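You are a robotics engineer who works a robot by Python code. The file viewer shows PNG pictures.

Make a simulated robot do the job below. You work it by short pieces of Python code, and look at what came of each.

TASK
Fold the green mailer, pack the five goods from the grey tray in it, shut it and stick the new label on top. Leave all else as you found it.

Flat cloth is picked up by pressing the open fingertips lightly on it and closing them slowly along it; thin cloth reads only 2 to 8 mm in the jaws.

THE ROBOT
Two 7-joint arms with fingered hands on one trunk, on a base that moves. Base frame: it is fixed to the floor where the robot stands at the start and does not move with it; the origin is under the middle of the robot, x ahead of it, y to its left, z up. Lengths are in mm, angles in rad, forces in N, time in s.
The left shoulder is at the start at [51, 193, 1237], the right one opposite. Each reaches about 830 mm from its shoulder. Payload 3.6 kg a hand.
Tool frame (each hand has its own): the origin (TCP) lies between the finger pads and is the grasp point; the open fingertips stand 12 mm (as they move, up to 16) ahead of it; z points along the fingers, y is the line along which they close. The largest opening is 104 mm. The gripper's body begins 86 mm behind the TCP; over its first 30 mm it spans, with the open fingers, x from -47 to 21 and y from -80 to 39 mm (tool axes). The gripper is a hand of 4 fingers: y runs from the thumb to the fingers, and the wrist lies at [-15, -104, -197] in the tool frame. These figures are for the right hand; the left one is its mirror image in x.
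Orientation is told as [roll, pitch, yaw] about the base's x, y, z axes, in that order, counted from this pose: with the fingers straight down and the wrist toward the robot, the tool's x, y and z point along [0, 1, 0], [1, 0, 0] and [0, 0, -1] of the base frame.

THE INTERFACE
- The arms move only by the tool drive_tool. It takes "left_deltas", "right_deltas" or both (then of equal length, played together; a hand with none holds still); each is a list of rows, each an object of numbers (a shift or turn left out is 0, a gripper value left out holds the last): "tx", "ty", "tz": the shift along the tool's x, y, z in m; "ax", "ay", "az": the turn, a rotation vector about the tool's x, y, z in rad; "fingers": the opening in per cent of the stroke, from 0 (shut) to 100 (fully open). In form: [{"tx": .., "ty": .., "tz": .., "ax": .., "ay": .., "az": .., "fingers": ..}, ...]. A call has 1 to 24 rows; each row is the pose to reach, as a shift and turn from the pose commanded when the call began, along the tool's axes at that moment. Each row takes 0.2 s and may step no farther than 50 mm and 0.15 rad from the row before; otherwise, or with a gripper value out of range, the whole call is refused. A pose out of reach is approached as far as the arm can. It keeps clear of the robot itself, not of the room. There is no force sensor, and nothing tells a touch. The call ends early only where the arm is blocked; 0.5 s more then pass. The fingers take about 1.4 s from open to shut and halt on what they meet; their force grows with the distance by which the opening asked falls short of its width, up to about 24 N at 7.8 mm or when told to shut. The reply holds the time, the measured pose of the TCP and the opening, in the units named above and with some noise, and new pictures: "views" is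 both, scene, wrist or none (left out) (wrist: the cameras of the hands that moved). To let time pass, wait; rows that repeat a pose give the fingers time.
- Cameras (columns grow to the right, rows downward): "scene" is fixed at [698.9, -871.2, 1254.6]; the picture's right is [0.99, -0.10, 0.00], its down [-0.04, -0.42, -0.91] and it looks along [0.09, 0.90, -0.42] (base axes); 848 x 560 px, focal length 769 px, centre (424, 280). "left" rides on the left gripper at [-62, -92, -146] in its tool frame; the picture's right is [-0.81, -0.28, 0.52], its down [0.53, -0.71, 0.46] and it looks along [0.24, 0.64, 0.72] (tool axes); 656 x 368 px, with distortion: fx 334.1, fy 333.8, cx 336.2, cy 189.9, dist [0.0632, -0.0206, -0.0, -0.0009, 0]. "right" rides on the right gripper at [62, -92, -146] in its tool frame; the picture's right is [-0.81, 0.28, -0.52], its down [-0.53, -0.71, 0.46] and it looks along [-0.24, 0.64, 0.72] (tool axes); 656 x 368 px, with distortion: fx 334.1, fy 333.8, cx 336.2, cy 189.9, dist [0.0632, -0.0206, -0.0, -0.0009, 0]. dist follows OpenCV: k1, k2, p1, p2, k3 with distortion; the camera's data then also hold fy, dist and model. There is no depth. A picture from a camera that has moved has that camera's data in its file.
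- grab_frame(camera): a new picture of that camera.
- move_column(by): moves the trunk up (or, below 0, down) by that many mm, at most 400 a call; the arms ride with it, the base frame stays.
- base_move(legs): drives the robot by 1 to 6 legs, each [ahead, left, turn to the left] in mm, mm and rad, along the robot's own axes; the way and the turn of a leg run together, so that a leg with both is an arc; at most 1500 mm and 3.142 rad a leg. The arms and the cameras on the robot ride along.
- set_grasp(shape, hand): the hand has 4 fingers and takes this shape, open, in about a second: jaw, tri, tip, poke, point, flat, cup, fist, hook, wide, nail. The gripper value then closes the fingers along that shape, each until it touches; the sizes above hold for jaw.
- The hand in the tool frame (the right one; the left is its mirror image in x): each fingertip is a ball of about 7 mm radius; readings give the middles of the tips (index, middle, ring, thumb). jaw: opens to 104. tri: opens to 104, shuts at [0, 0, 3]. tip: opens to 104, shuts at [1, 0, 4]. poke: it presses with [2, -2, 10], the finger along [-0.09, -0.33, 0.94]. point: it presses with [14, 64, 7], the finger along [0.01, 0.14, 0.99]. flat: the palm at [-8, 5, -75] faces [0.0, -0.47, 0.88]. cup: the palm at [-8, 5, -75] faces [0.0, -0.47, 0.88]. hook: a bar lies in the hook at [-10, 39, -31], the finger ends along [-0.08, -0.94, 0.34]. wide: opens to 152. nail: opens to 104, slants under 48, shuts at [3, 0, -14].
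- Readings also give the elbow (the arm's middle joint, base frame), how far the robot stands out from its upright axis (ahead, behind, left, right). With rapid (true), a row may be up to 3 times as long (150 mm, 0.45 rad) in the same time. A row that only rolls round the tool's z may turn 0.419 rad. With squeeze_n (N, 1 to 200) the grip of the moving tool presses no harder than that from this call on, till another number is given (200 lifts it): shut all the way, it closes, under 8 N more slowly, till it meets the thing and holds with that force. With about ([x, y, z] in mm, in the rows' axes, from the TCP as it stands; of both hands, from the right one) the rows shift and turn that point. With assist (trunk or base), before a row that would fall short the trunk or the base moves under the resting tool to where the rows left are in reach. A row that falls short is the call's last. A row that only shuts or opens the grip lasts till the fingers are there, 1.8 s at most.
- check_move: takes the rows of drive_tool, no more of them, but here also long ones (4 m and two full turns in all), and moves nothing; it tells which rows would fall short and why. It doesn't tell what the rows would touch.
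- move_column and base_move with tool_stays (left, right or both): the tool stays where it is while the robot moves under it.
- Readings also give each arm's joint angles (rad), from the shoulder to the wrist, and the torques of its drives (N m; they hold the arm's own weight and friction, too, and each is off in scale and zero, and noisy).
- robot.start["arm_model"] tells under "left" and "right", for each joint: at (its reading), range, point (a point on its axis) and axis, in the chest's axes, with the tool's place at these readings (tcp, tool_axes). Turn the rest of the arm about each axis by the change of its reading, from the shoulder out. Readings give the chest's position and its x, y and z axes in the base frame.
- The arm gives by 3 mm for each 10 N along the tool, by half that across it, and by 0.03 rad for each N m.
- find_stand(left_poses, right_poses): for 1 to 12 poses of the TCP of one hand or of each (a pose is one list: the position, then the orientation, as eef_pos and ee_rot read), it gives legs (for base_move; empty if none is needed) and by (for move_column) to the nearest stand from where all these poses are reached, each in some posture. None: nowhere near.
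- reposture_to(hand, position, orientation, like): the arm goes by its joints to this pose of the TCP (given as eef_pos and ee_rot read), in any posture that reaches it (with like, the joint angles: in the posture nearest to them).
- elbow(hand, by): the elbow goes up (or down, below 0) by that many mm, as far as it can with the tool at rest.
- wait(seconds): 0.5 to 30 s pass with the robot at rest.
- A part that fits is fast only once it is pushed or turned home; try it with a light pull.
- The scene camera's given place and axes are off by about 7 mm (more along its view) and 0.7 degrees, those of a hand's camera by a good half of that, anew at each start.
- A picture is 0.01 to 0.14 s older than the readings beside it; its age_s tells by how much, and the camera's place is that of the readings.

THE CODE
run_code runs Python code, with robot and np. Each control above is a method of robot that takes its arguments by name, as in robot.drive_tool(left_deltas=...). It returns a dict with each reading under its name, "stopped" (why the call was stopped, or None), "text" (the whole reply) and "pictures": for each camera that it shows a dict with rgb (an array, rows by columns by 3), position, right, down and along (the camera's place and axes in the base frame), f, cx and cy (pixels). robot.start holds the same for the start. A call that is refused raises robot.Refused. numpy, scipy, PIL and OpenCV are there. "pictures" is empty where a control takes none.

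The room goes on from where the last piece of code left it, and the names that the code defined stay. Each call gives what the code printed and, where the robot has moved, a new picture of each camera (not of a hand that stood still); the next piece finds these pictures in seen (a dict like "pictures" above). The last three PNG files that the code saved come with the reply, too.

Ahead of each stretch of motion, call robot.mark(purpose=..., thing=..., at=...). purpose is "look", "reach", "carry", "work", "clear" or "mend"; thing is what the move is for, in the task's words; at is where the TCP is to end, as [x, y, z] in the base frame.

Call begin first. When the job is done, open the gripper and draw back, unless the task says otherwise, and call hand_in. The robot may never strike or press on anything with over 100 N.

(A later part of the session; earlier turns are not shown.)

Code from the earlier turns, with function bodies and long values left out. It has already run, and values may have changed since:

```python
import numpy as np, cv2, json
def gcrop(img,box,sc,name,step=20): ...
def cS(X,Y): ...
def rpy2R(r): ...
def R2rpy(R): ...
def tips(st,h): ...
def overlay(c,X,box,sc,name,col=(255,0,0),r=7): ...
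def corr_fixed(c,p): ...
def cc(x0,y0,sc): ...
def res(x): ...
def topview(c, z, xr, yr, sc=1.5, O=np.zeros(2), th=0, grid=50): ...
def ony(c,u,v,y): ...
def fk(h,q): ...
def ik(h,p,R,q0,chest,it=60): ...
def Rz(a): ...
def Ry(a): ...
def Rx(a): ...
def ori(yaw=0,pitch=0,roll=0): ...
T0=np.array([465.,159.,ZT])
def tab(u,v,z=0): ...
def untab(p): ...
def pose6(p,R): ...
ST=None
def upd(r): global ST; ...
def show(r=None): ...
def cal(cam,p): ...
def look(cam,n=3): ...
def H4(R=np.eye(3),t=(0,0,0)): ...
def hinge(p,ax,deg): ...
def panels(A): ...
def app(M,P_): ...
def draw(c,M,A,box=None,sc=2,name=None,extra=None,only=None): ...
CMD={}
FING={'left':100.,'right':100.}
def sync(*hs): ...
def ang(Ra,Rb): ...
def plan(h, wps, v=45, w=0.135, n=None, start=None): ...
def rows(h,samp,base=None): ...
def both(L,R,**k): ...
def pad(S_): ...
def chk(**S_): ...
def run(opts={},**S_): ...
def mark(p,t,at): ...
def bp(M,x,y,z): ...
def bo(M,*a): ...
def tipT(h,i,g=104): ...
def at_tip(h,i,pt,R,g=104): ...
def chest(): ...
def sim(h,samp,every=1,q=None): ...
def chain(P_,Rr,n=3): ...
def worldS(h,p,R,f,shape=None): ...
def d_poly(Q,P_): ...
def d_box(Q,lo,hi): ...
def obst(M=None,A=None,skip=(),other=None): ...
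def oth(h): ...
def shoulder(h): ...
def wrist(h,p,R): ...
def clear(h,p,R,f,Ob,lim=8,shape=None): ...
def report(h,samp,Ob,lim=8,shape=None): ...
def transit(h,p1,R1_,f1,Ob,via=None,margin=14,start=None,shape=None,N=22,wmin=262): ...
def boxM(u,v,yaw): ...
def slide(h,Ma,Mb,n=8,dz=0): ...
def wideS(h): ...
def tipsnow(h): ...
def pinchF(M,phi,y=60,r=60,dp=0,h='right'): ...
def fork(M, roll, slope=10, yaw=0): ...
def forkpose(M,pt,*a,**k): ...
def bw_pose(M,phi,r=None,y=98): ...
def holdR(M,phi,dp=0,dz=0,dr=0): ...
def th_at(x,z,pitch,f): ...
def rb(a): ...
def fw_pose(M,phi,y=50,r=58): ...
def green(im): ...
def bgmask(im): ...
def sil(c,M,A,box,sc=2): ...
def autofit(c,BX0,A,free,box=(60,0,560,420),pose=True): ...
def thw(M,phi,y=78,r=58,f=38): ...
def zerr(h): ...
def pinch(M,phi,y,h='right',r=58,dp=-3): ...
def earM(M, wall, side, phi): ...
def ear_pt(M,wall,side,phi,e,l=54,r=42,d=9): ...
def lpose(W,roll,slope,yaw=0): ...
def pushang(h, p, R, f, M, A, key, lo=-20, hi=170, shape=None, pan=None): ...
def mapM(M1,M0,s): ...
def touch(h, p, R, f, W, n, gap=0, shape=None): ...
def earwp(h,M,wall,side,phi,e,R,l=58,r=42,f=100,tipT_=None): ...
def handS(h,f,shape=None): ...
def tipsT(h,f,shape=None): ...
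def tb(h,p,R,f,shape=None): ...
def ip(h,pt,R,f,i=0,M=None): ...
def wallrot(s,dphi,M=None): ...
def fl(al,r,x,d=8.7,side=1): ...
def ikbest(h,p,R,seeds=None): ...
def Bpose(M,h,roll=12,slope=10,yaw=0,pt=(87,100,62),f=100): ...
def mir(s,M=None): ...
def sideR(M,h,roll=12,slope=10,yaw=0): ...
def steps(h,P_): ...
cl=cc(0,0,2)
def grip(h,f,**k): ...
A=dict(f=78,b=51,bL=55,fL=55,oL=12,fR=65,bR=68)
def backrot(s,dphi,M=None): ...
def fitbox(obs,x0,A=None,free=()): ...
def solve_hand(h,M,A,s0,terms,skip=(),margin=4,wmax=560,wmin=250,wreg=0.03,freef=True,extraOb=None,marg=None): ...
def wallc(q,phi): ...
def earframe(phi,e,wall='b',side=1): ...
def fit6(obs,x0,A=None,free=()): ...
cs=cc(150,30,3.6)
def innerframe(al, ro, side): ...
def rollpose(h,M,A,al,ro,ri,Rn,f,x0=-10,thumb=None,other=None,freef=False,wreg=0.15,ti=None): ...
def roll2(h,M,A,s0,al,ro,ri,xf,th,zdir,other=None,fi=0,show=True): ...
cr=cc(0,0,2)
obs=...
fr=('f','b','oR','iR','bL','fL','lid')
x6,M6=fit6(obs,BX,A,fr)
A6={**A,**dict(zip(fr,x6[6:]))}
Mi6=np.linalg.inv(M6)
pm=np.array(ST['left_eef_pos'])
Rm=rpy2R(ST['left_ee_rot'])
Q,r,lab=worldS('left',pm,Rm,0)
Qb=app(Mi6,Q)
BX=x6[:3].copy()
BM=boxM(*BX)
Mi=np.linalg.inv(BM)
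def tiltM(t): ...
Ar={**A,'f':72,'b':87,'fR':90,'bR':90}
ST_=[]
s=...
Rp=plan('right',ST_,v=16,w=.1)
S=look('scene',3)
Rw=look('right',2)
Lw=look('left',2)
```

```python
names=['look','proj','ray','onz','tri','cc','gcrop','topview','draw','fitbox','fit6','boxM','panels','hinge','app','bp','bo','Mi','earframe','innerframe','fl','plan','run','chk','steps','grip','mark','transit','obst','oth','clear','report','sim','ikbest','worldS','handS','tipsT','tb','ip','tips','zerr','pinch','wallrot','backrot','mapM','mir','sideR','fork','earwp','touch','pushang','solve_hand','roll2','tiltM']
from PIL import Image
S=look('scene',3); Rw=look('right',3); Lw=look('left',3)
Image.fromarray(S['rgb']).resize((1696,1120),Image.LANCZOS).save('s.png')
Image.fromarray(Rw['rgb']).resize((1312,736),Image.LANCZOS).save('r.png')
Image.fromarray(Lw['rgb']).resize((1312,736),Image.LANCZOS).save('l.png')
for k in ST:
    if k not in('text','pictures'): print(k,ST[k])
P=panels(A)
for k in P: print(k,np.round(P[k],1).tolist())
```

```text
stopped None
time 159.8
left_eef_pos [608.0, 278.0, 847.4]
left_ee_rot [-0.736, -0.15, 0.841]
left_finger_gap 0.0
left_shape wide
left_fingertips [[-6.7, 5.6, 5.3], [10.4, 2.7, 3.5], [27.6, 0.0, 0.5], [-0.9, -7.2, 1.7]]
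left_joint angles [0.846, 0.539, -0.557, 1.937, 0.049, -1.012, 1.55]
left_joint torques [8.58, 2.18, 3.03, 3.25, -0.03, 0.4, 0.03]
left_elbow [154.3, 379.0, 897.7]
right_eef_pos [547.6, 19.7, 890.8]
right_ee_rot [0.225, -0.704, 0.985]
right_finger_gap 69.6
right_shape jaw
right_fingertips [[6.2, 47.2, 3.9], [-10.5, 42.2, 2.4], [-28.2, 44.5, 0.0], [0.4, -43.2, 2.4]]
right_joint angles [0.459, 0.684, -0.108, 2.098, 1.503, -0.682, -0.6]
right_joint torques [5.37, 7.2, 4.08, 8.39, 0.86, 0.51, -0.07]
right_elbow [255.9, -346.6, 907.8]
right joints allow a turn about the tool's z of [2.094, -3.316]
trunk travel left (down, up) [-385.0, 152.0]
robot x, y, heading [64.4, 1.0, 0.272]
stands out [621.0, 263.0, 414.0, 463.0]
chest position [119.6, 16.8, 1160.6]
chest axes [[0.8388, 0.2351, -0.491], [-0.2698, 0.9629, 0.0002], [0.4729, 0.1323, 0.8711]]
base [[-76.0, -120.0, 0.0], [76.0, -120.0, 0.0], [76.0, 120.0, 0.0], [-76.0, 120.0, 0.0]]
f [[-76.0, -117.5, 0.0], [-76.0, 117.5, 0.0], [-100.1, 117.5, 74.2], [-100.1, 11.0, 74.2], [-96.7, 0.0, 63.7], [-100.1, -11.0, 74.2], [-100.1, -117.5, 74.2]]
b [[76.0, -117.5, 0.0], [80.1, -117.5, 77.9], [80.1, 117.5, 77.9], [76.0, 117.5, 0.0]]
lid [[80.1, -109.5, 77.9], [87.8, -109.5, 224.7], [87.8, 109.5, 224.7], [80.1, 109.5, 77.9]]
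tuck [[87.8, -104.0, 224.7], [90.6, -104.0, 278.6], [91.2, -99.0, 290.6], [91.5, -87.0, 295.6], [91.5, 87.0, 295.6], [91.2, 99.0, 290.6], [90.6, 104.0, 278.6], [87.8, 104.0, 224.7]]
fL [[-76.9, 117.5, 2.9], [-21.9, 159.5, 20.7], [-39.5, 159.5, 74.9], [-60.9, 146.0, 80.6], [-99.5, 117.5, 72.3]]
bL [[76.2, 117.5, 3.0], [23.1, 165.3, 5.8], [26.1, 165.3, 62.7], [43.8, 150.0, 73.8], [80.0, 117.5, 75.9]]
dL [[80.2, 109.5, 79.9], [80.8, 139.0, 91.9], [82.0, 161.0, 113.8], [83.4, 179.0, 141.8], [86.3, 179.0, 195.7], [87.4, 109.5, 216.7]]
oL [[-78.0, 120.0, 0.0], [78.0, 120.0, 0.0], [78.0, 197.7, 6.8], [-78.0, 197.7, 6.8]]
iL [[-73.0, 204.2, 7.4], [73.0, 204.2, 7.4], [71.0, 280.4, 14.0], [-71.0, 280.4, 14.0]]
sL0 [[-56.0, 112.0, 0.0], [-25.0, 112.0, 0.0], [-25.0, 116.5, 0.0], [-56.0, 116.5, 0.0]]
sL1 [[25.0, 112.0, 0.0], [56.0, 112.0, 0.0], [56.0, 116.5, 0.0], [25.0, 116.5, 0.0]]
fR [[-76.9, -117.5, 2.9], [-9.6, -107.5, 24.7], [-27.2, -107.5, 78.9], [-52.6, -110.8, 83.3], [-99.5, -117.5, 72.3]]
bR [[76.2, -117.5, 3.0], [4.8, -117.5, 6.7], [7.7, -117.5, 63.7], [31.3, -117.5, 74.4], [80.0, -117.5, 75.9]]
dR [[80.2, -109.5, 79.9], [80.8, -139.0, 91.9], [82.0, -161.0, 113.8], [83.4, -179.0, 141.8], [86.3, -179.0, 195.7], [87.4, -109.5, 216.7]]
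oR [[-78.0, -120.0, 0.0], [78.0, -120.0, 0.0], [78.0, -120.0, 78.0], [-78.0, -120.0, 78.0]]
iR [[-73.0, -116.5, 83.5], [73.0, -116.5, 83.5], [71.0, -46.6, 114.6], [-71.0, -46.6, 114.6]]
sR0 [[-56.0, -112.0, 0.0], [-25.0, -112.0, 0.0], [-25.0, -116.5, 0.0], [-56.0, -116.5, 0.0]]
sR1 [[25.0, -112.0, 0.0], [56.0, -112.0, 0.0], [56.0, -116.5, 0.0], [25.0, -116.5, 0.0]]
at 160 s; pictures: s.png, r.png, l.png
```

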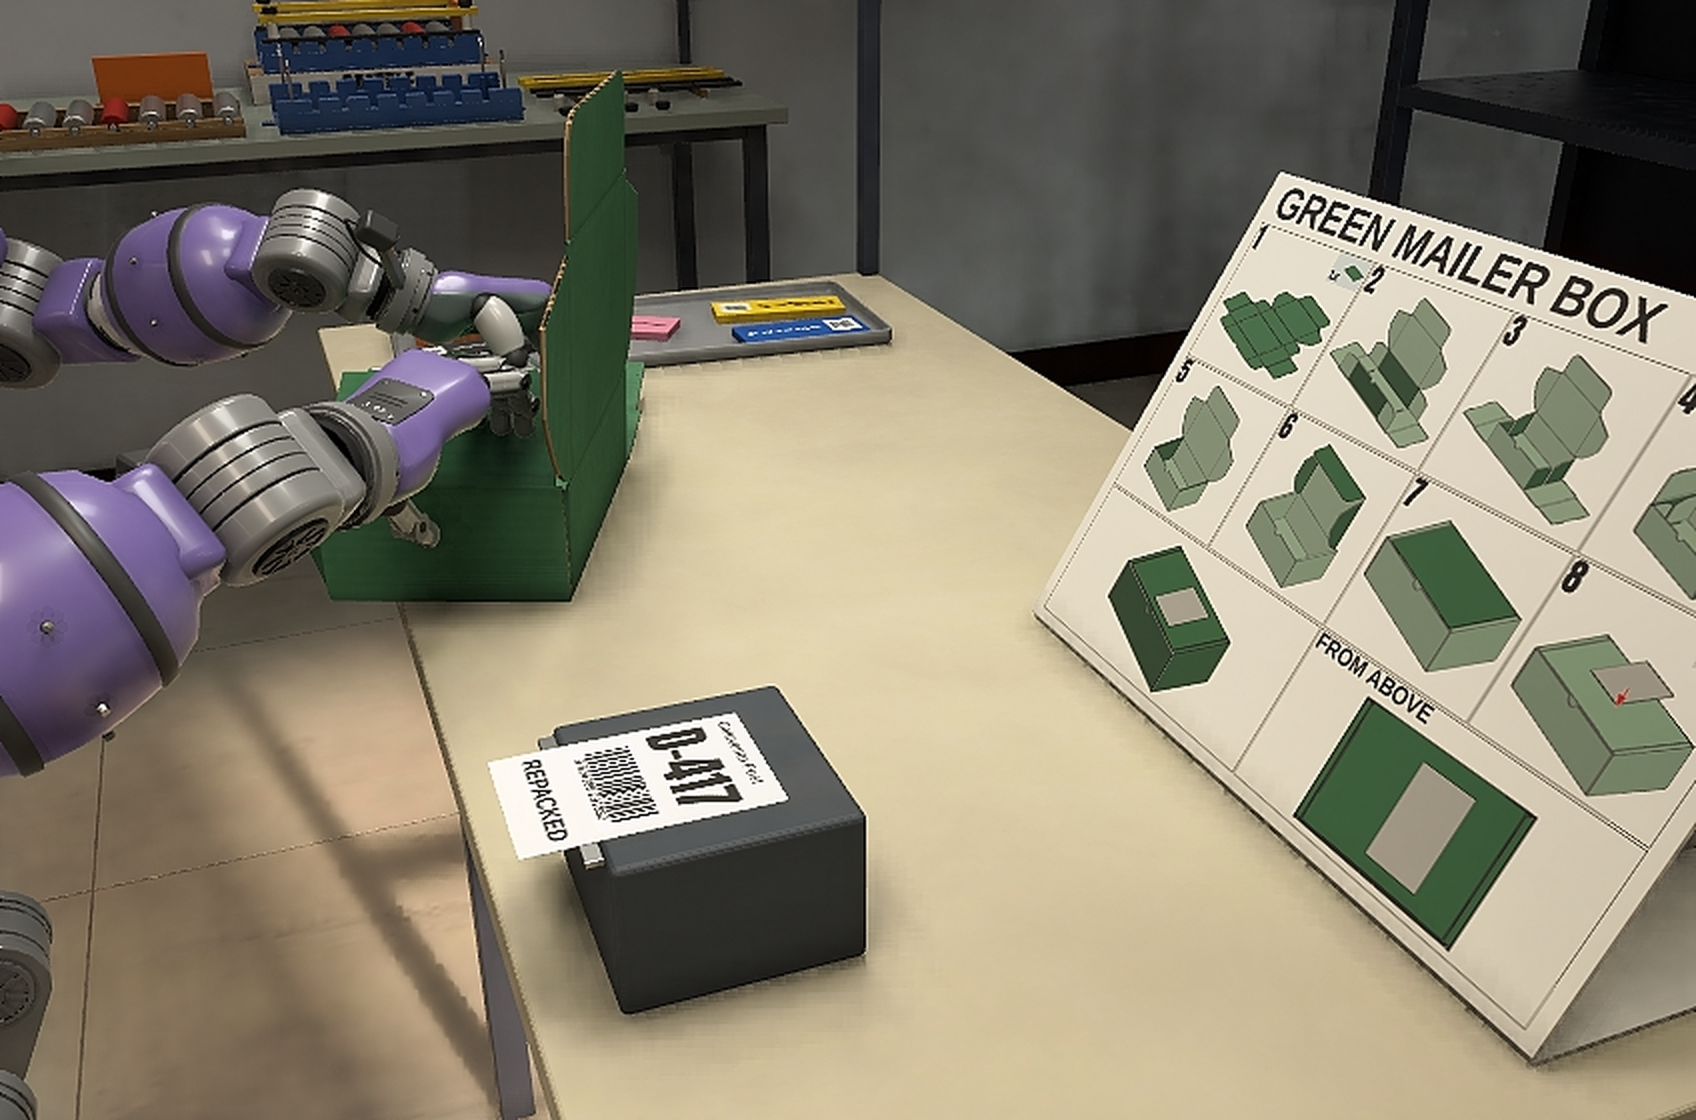

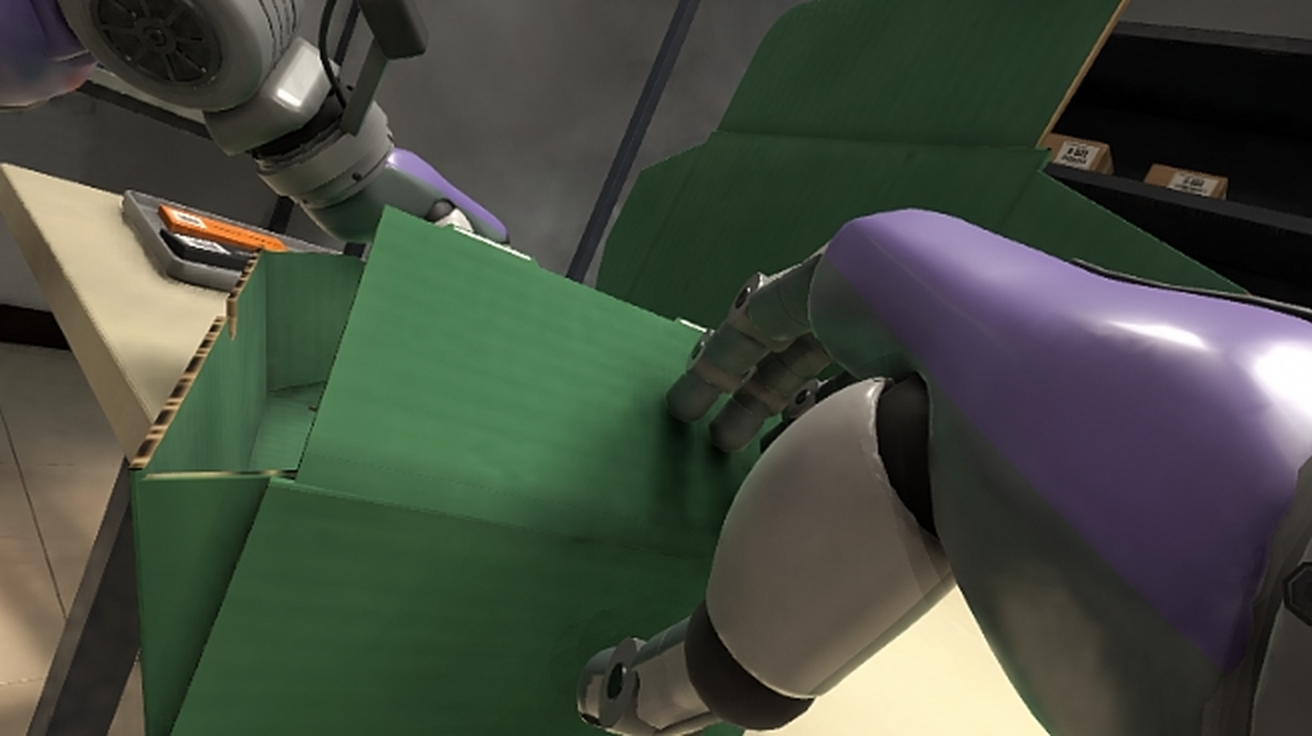

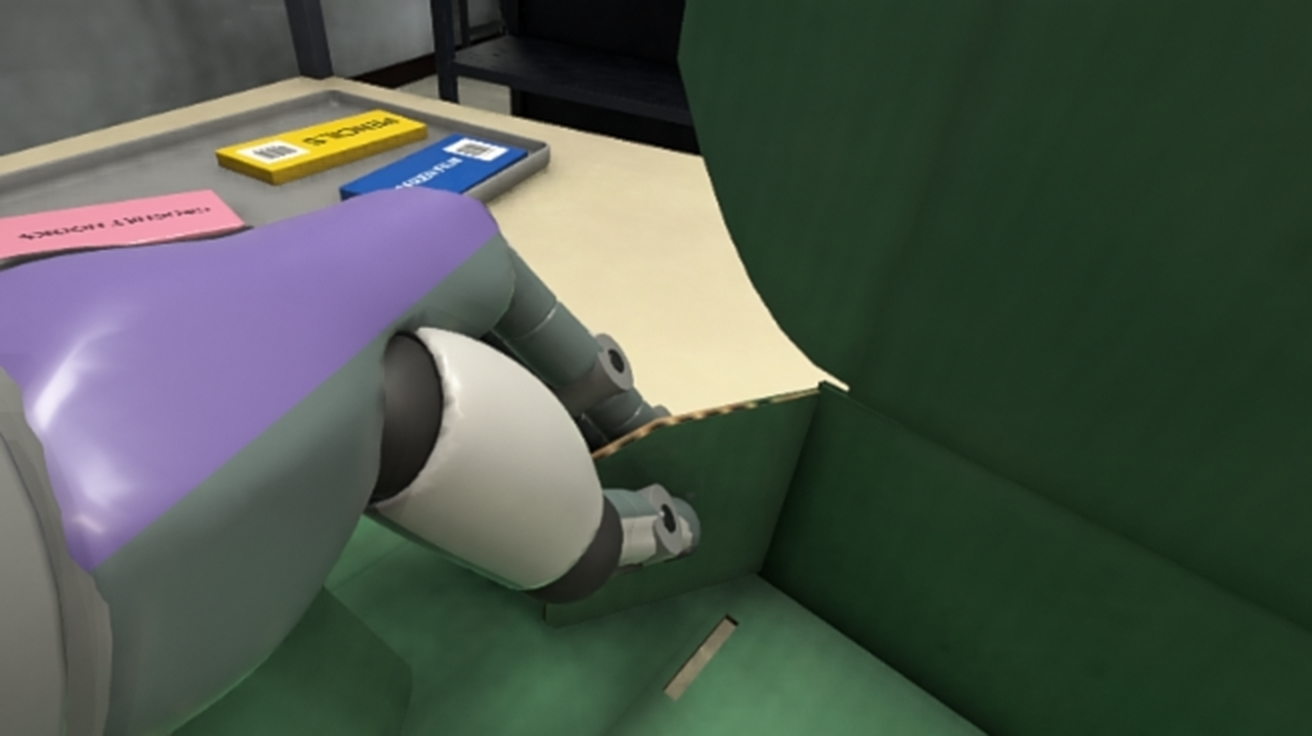

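```python
s2=lambda u,v:np.array([u/2-.25,v/2-.25])
obs=[(S,s2(329,599),'oR',0),(S,s2(571,601),'oR',1),(S,s2(566,484),'oR',2),(S,s2(543,330),'dR',4),(S,s2(568,241),'lid',1),(S,s2(340,373),'iR',3),
(Rw,s2(385,206),'iR',3),(Rw,s2(272,478),'oR',3),(Rw,s2(137,468),'fR',4),(Rw,s2(262,252),'fL',4),(Rw,s2(1047,150),'lid',1),(Rw,s2(718,131),'lid',2),(Rw,s2(267,392),'f',1),
(Lw,s2(758,573),'b',3),(Lw,s2(822,386),'b',2),(Lw,s2(548,626),'bL',1),(Lw,s2(730,615),'sL1',2),(Lw,s2(738,624),'sL1',1),(Lw,s2(664,692),'sL1',3),(Lw,s2(673,701),'sL1',0),(Lw,s2(410,665),'fL',2)]
fr=('f','b','bL','fL','oR','iR','lid')
x6,M6=fit6(obs,[68,-35,-25],{**A,'iR':45},fr)
x=fitbox(obs,[68,-35,-25],{**A,'iR':45},fr)
An={**A,**dict(zip(fr,x6[6:]))}
ex=np.r_[tips(ST,'left'),tips(ST,'right')]
draw(S,M6,An,(140,20,340,320),4,'s.png',extra=ex);draw(Rw,M6,An,None,2,'r.png',extra=ex);draw(Lw,M6,An,None,2,'l.png',extra=ex)
print(app(np.linalg.inv(M6),ex).round())
```

```text
[ 79.4 -36.7 -22.3   0.8  -0.1  -0.1] {'f': 72.7, 'b': 88.6, 'bL': 59.8, 'fL': 70.3, 'oR': 88.0, 'iR': 54.9, 'lid': -2.6} median 2.0 bad [('lid', 1, 4), ('lid', 2, 5), ('sL1', 0, 4), ('fL', 2, 36)]
[ 79.6 -36.1 -22.4] {'f': 72.8, 'b': 88.0, 'bL': 60.4, 'fL': 70.1, 'oR': 88.7, 'iR': 53.7, 'lid': -1.1} median 2.1 bad [('lid', 1, 6), ('lid', 2, 5), ('fL', 2, 37)]
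[[  51.  138.   47.]
 [  39.  145.   37.]
 [  26.  152.   27.]
 [  39.  131.   44.]
 [  22.  -89.  118.]
 [  35.  -98.  113.]
 [  52. -104.  113.]
 [  -5. -153.   59.]]
at 160 s; pictures: s.png, r.png, l.png
```

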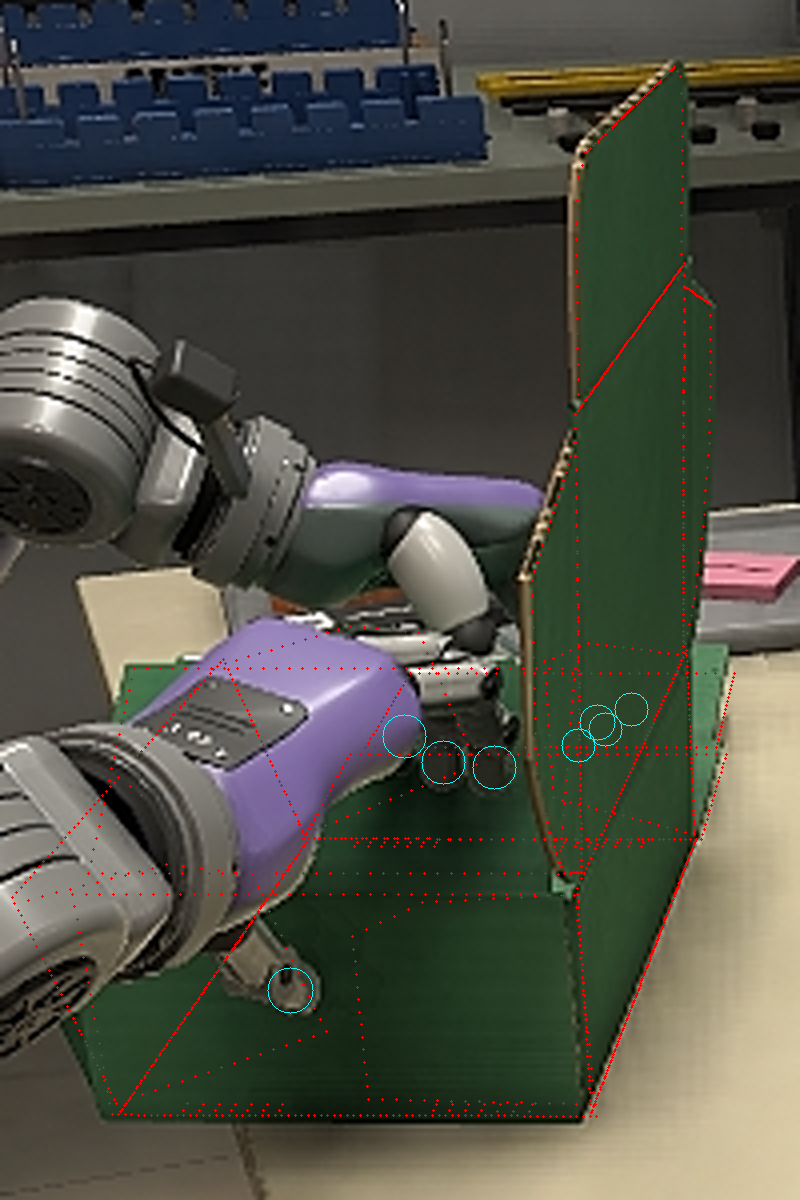

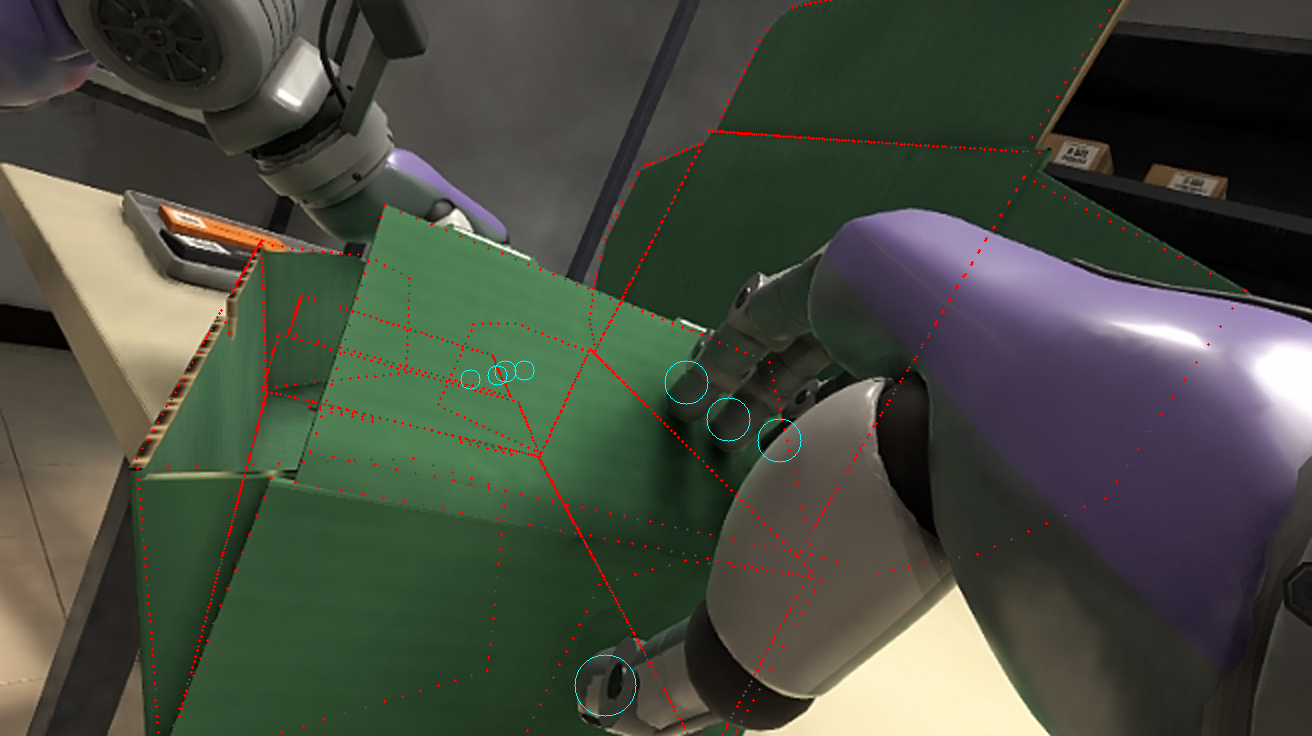

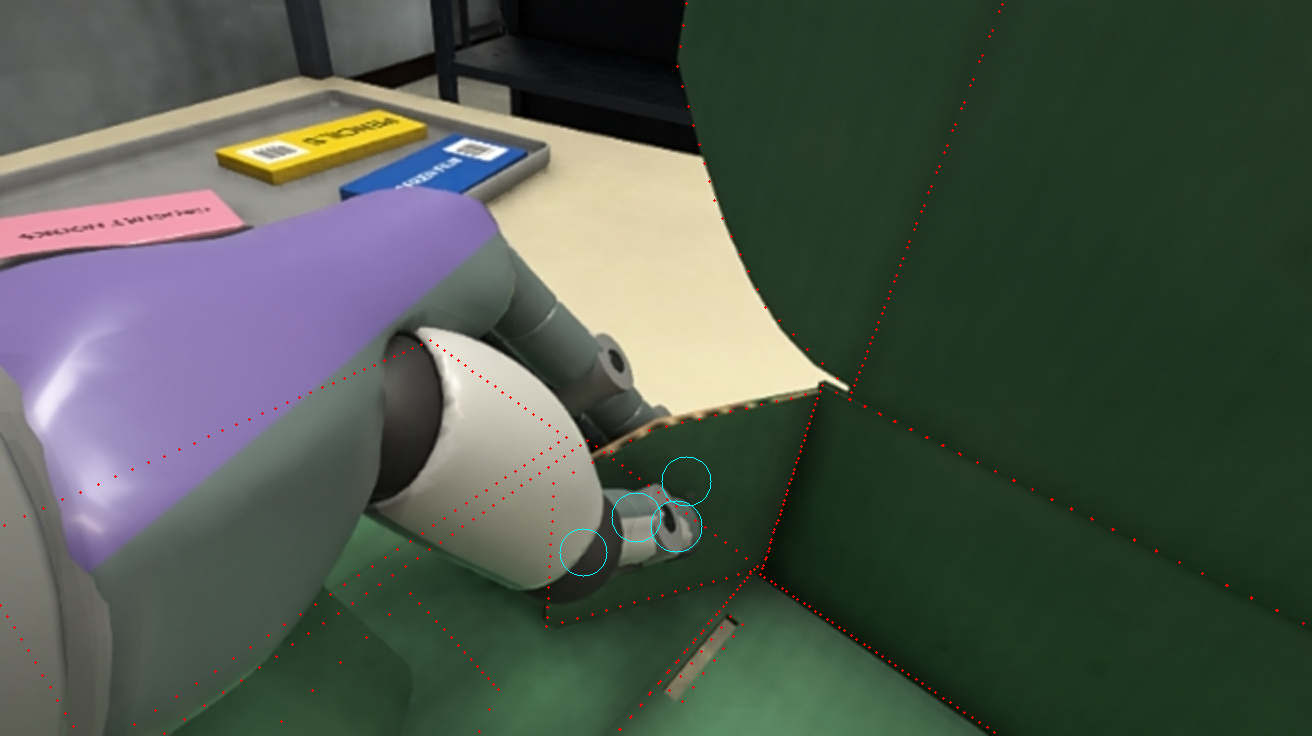

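```python
def setbox(x):
    global BX,BM,Mi
    BX=np.array(x[:3],float);BM=boxM(*BX);Mi=np.linalg.inv(BM)
setbox([79.5,-36.4,-22.4])
A={'f':72.7,'b':88.3,'bL':60,'fL':55,'oL':5,'fR':89,'bR':89,'oR':88.5,'iR':54,'lid':-1.5}
sR=(*CMD['right'],FING['right'])
print('R in box\n',(BM[:3,:3].T@sR[1]).round(2));print(tb('right',*sR), app(Mi,tips(ST,'right')).round(1))
o,d,n=innerframe(88.5,54,-1);Pt=app(Mi,tips(ST,'right'));print('ri',((Pt-o)@d).round(1),'dn',((Pt-o)@n).round(1))
print(clear('right',*sR,obst(BM,A,other=oth('left')),20))
s=sR;SQ=[]
for ro,ri,th,zd in [(70,46,(0,50,14),.6),(86,46,(4,44,6),.6),(113,46,(8,38,2),.6),(137,46,(14,36,1),.55),(160,45,(20,36,0),.5),(176,44,(24,38,0),.5)]:
    s=roll2('right',BM,A,(s[0],s[1],s[2]-2),89,ro,ri,22,th,zd,other=oth('left'));SQ.append(s)
sim('right',plan('right',SQ),3)
```

```text
R in box
 [[-0.93  0.35  0.08]
 [ 0.31  0.68  0.66]
 [ 0.18  0.64 -0.74]]
[[20, -88, 116], [36, -93, 113], [52, -100, 113], [-6, -151, 59]] [[  21.6  -88.9  118.6]
 [  35.3  -98.6  113.6]
 [  52.4 -104.1  113.9]
 [  -4.4 -153.2   60.2]]
ri [ 45.2  34.5  30.3 -41.3] dn [ 9.1 11.  14.6  1.9]
W332 lid:f2_6 19, dR:f2_3 18, iR:f0_9 -2
(89, 70) c0.2 f73 [[22, -78, 108], [35, -88, 113], [45, -99, 121], [0, -144, 50]] W255 iR:f0_9 0 z [ 0.6   0.42 -0.68] da 0.59
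(89, 86) c0.0 f66 [[22, -72, 95], [35, -81, 101], [46, -92, 109], [4, -136, 44]] W262 oR:th_9 6, iR:f0_9 0 z [ 0.6   0.41 -0.69] da 0.05
(89, 113) c0.0 f54 [[22, -70, 72], [35, -78, 79], [46, -87, 89], [8, -132, 38]] W255 oR:th_9 2, iR:f0_9 0 z [ 0.6   0.3  -0.74] da 0.16
(89, 137) c0.0 f40 [[22, -77, 53], [36, -84, 61], [47, -90, 72], [14, -131, 36]] W254 oR:th_9 1, iR:f0_9 0 z [ 0.55  0.21 -0.81] da 0.18
(89, 160) c0.1 f23 [[22, -90, 41], [36, -94, 48], [48, -98, 60], [20, -130, 36]] W261 oR:th_9 0, iR:f1_9 0 z [ 0.5   0.11 -0.86] da 0.19
(89, 176) c0.1 f12 [[22, -102, 35], [36, -103, 44], [48, -104, 55], [24, -130, 38]] W269 oR:th_9 0, iR:f1_9 0 z [ 0.5   0.   -0.87] da 0.19
  1 [ 0.43  0.67 -0.13  2.17  1.26 -0.61 -0.48] e0 m0.34 j4 elb [-347. -426.  103.] wr [ -89. -314.  168.]
  4 [ 0.3   0.44 -0.15  2.32  0.6  -0.58 -0.39] e0 m0.20 j4 elb [-387. -363.   67.] wr [-133. -260.  158.]
  7 [ 0.4   0.4  -0.27  2.3   0.35 -0.8  -0.43] e0 m0.22 j4 elb [-360. -349.   59.] wr [-120. -227.  165.]
  10 [ 0.67  0.55 -0.42  2.25  0.48 -1.15 -0.44] e0 m0.26 j4 elb [-285. -389.   87.] wr [ -80. -222.  204.]
  11 [ 0.77  0.59 -0.5   2.24  0.51 -1.24 -0.45] e0 m0.28 j4 elb [-261. -398.  100.] wr [ -70. -215.  216.]
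at 160 s; pictures: none, as the robot has not moved
```

```python
s=sR;SQ=[]
for ro,ri,th,zd in [(70,46,(-2,50,12),.25),(86,46,(0,44,4),.35),(113,46,(6,38,2),.38),(137,46,(12,36,1),.38),(160,45,(18,36,0),.36),(176,44,(24,38,0),.34)]:
    s=roll2('right',BM,A,(s[0],s[1],s[2]-2),89,ro,ri,22,th,zd,other=oth('left'));SQ.append(s)
sim('right',plan('right',SQ),2)
```

```text
(89, 70) c0.0 f72 [[22, -78, 108], [38, -84, 107], [52, -93, 110], [-2, -142, 50]] W304 iR:f0_9 0 z [ 0.25  0.61 -0.75] da 0.18
(89, 86) c0.0 f66 [[22, -72, 95], [37, -80, 96], [51, -89, 101], [0, -134, 44]] W286 oR:th_9 4, iR:f0_9 0 z [ 0.35  0.54 -0.77] da 0.13
(89, 113) c0.0 f55 [[22, -70, 72], [37, -77, 76], [50, -85, 82], [6, -132, 38]] W274 oR:th_9 2, iR:f0_9 0 z [ 0.38  0.39 -0.84] da 0.19
(89, 137) c0.1 f41 [[22, -77, 54], [37, -82, 59], [50, -89, 67], [12, -131, 36]] W271 oR:th_9 1, iR:f1_9 0 z [ 0.38  0.25 -0.89] da 0.18
(89, 160) c0.2 f24 [[21, -89, 41], [36, -93, 46], [50, -97, 55], [18, -130, 36]] W280 oR:th_9 0, iR:f2_9 0 z [ 0.36  0.12 -0.92] da 0.20
(89, 176) c0.1 f12 [[21, -102, 35], [37, -103, 41], [51, -104, 50], [24, -130, 38]] W298 oR:th_9 0, iR:f1_9 0 z [ 0.34 -0.01 -0.94] da 0.20
  1 [ 0.44  0.65 -0.15  2.16  1.24 -0.6  -0.49] e0 m0.35 j4 elb [-345. -422.   99.] wr [ -87. -309.  163.]
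  3 [ 0.44  0.54 -0.21  2.23  0.76 -0.71 -0.34] e0 m0.28 j4 elb [-345. -391.   79.] wr [ -98. -268.  168.]
  5 [ 0.59  0.56 -0.33  2.24  0.61 -0.97 -0.3 ] e0 m0.28 j4 elb [-307. -393.   84.] wr [ -82. -245.  191.]
  7 [ 0.81  0.64 -0.49  2.19  0.67 -1.19 -0.32] e0 m0.33 j4 elb [-255. -410.  111.] wr [ -54. -231.  218.]
  8 [ 0.94  0.67 -0.59  2.15  0.73 -1.27 -0.34] e0 m0.37 j4 elb [-228. -417.  129.] wr [ -39. -223.  231.]
at 160 s; pictures: none, as the robot has not moved
```

```python
def lookall():
    global S,Rw,Lw
    S=look('scene',3); Rw=look('right',3); Lw=look('left',3)
def showall(box=(140,20,340,320),sc=4,M=None,AA=None,ex=True):
    e=np.r_[tips(ST,'left'),tips(ST,'right')] if ex else None
    draw(S,M,AA,box,sc,'s.png',extra=e);draw(Rw,M,AA,None,2,'r.png',extra=e);draw(Lw,M,AA,None,2,'l.png',extra=e)
tq0=np.array(ST['right_joint torques'])
P_=plan('right',SQ[:2],v=6)
mark('work','green mailer: right side wall rolled in',P_[-1][0])
run(right=P_)
print(np.array(ST['right_joint torques'])-tq0, app(Mi,tips(ST,'right')).round(1))
lookall();showall()
```

```text
right err [-0.7 -3.   0.9] ang 0.007 gap 68.2 q [ 0.39  0.52 -0.15  2.22  0.89 -0.64 -0.42] elb [-361. -388.   78.]
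[-2.01 -3.01 -1.71  0.2  -0.61  0.19 -0.02] [[  22.6  -75.5   96. ]
 [  37.1  -83.1   97.7]
 [  51.   -91.7  102.3]
 [   1.6 -136.2   44.9]]
at 161 s; pictures: scene, right, s.png, r.png, l.png
```

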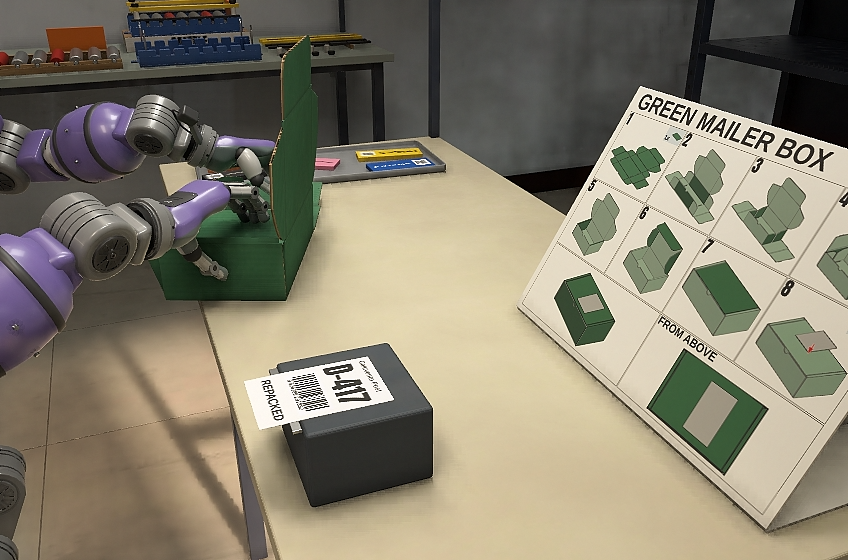

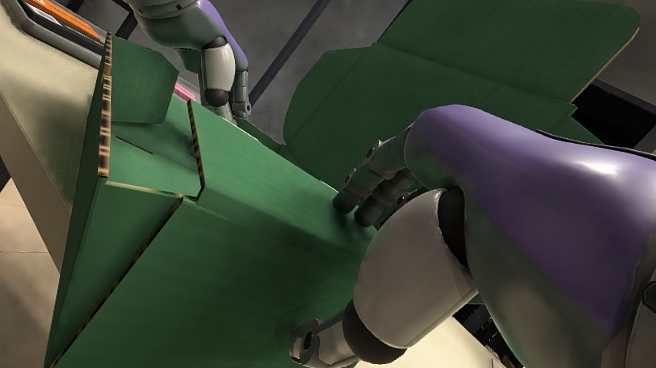

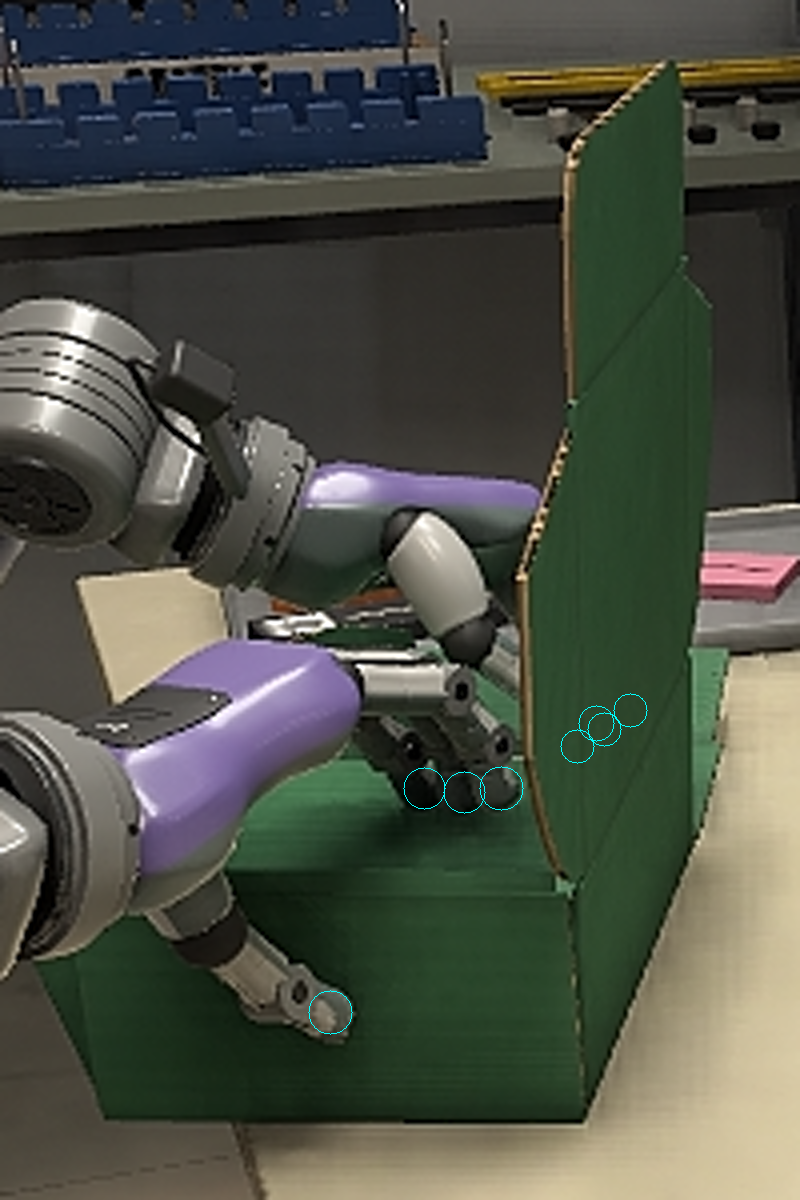

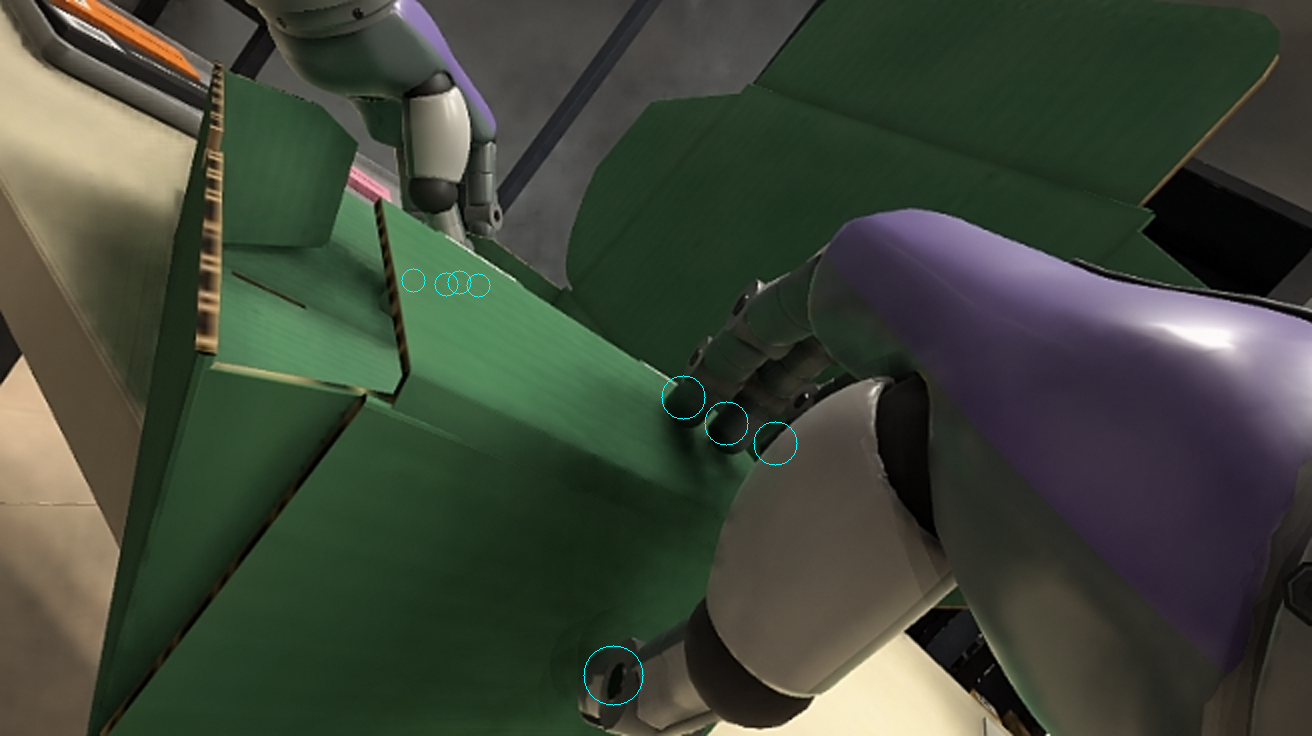

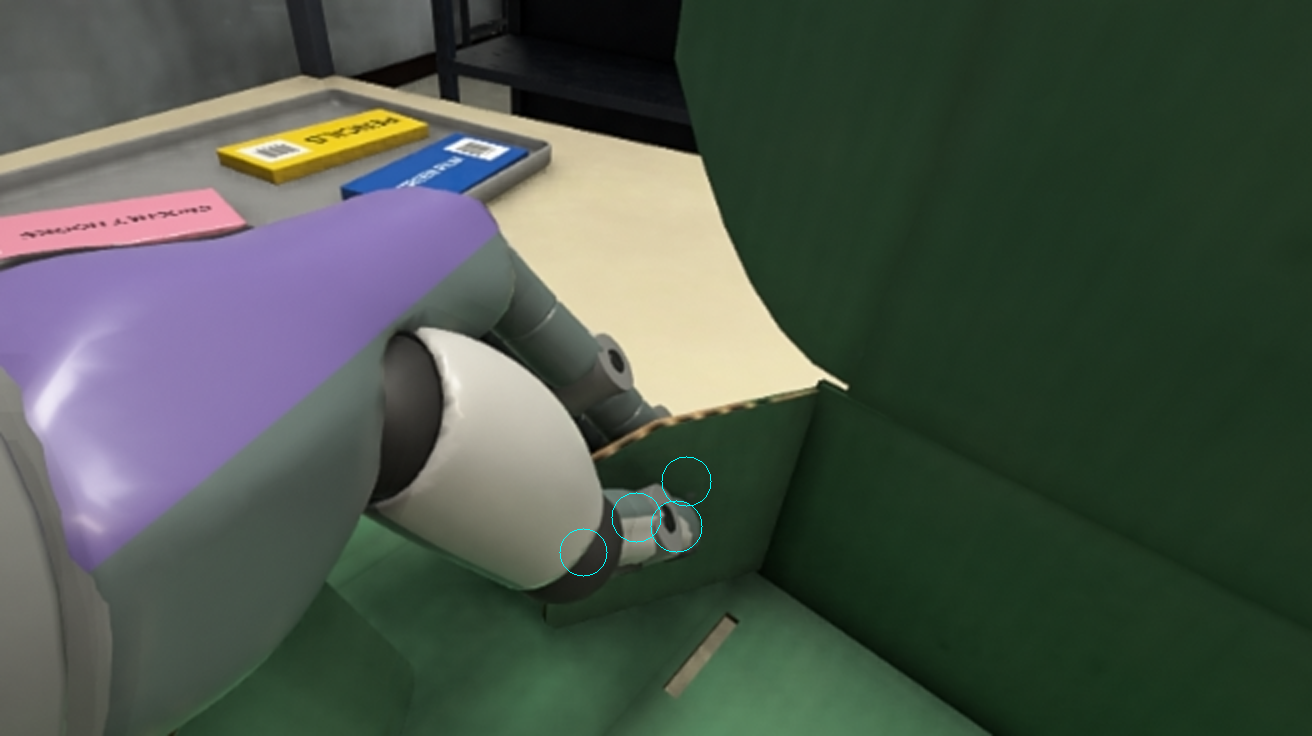

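```python
c4=cc(140,20,4)
obs=[(S,c4(103,1119),'oR',0),(S,c4(583,1121),'oR',1),(S,c4(570,892),'oR',2),(S,c4(523,577),'dR',4),(S,c4(572,405),'lid',1),
(Rw,s2(363,398),'oR',3),(Rw,s2(206,358),'fR',4),(Rw,s2(218,66),'fL',4),(Rw,s2(1148,209),'lid',1),(Rw,s2(752,86),'lid',2),(Rw,s2(328,246),'fL',1),(Rw,s2(357,144),'fL',2),(Rw,s2(317,103),'fL',3),(Rw,s2(380,203),'iR',3),
(Lw,s2(758,571),'b',3),(Lw,s2(822,384),'b',2),(Lw,s2(546,624),'bL',1),(Lw,s2(730,613),'sL1',2),(Lw,s2(738,622),'sL1',1),(Lw,s2(664,690),'sL1',3)]
fr=('f','b','bL','fL','oR','iR','lid')
x=fitbox(obs,BX,{**A,'iR':85},fr)
An={**A,**dict(zip(fr,x[3:]))}
draw(Rw,boxM(*x[:3]),An,(20,20,280,300),4,'r.png')
g=cv2.resize(Rw['rgb'][160:230,150:260],None,fx=10,fy=10,interpolation=cv2.INTER_CUBIC);Image.fromarray(np.clip(g*1.6,0,255).astype('uint8')).save('z.png')
```

```text
[ 80.  -35.9 -22.3] {'f': 74.0, 'b': 88.4, 'bL': 59.9, 'fL': 57.8, 'oR': 87.5, 'iR': 84.3, 'lid': -1.2} median 2.4 bad [('lid', 1, 8), ('lid', 2, 7), ('iR', 3, 8)]
at 161 s; pictures: r.png, z.png
```

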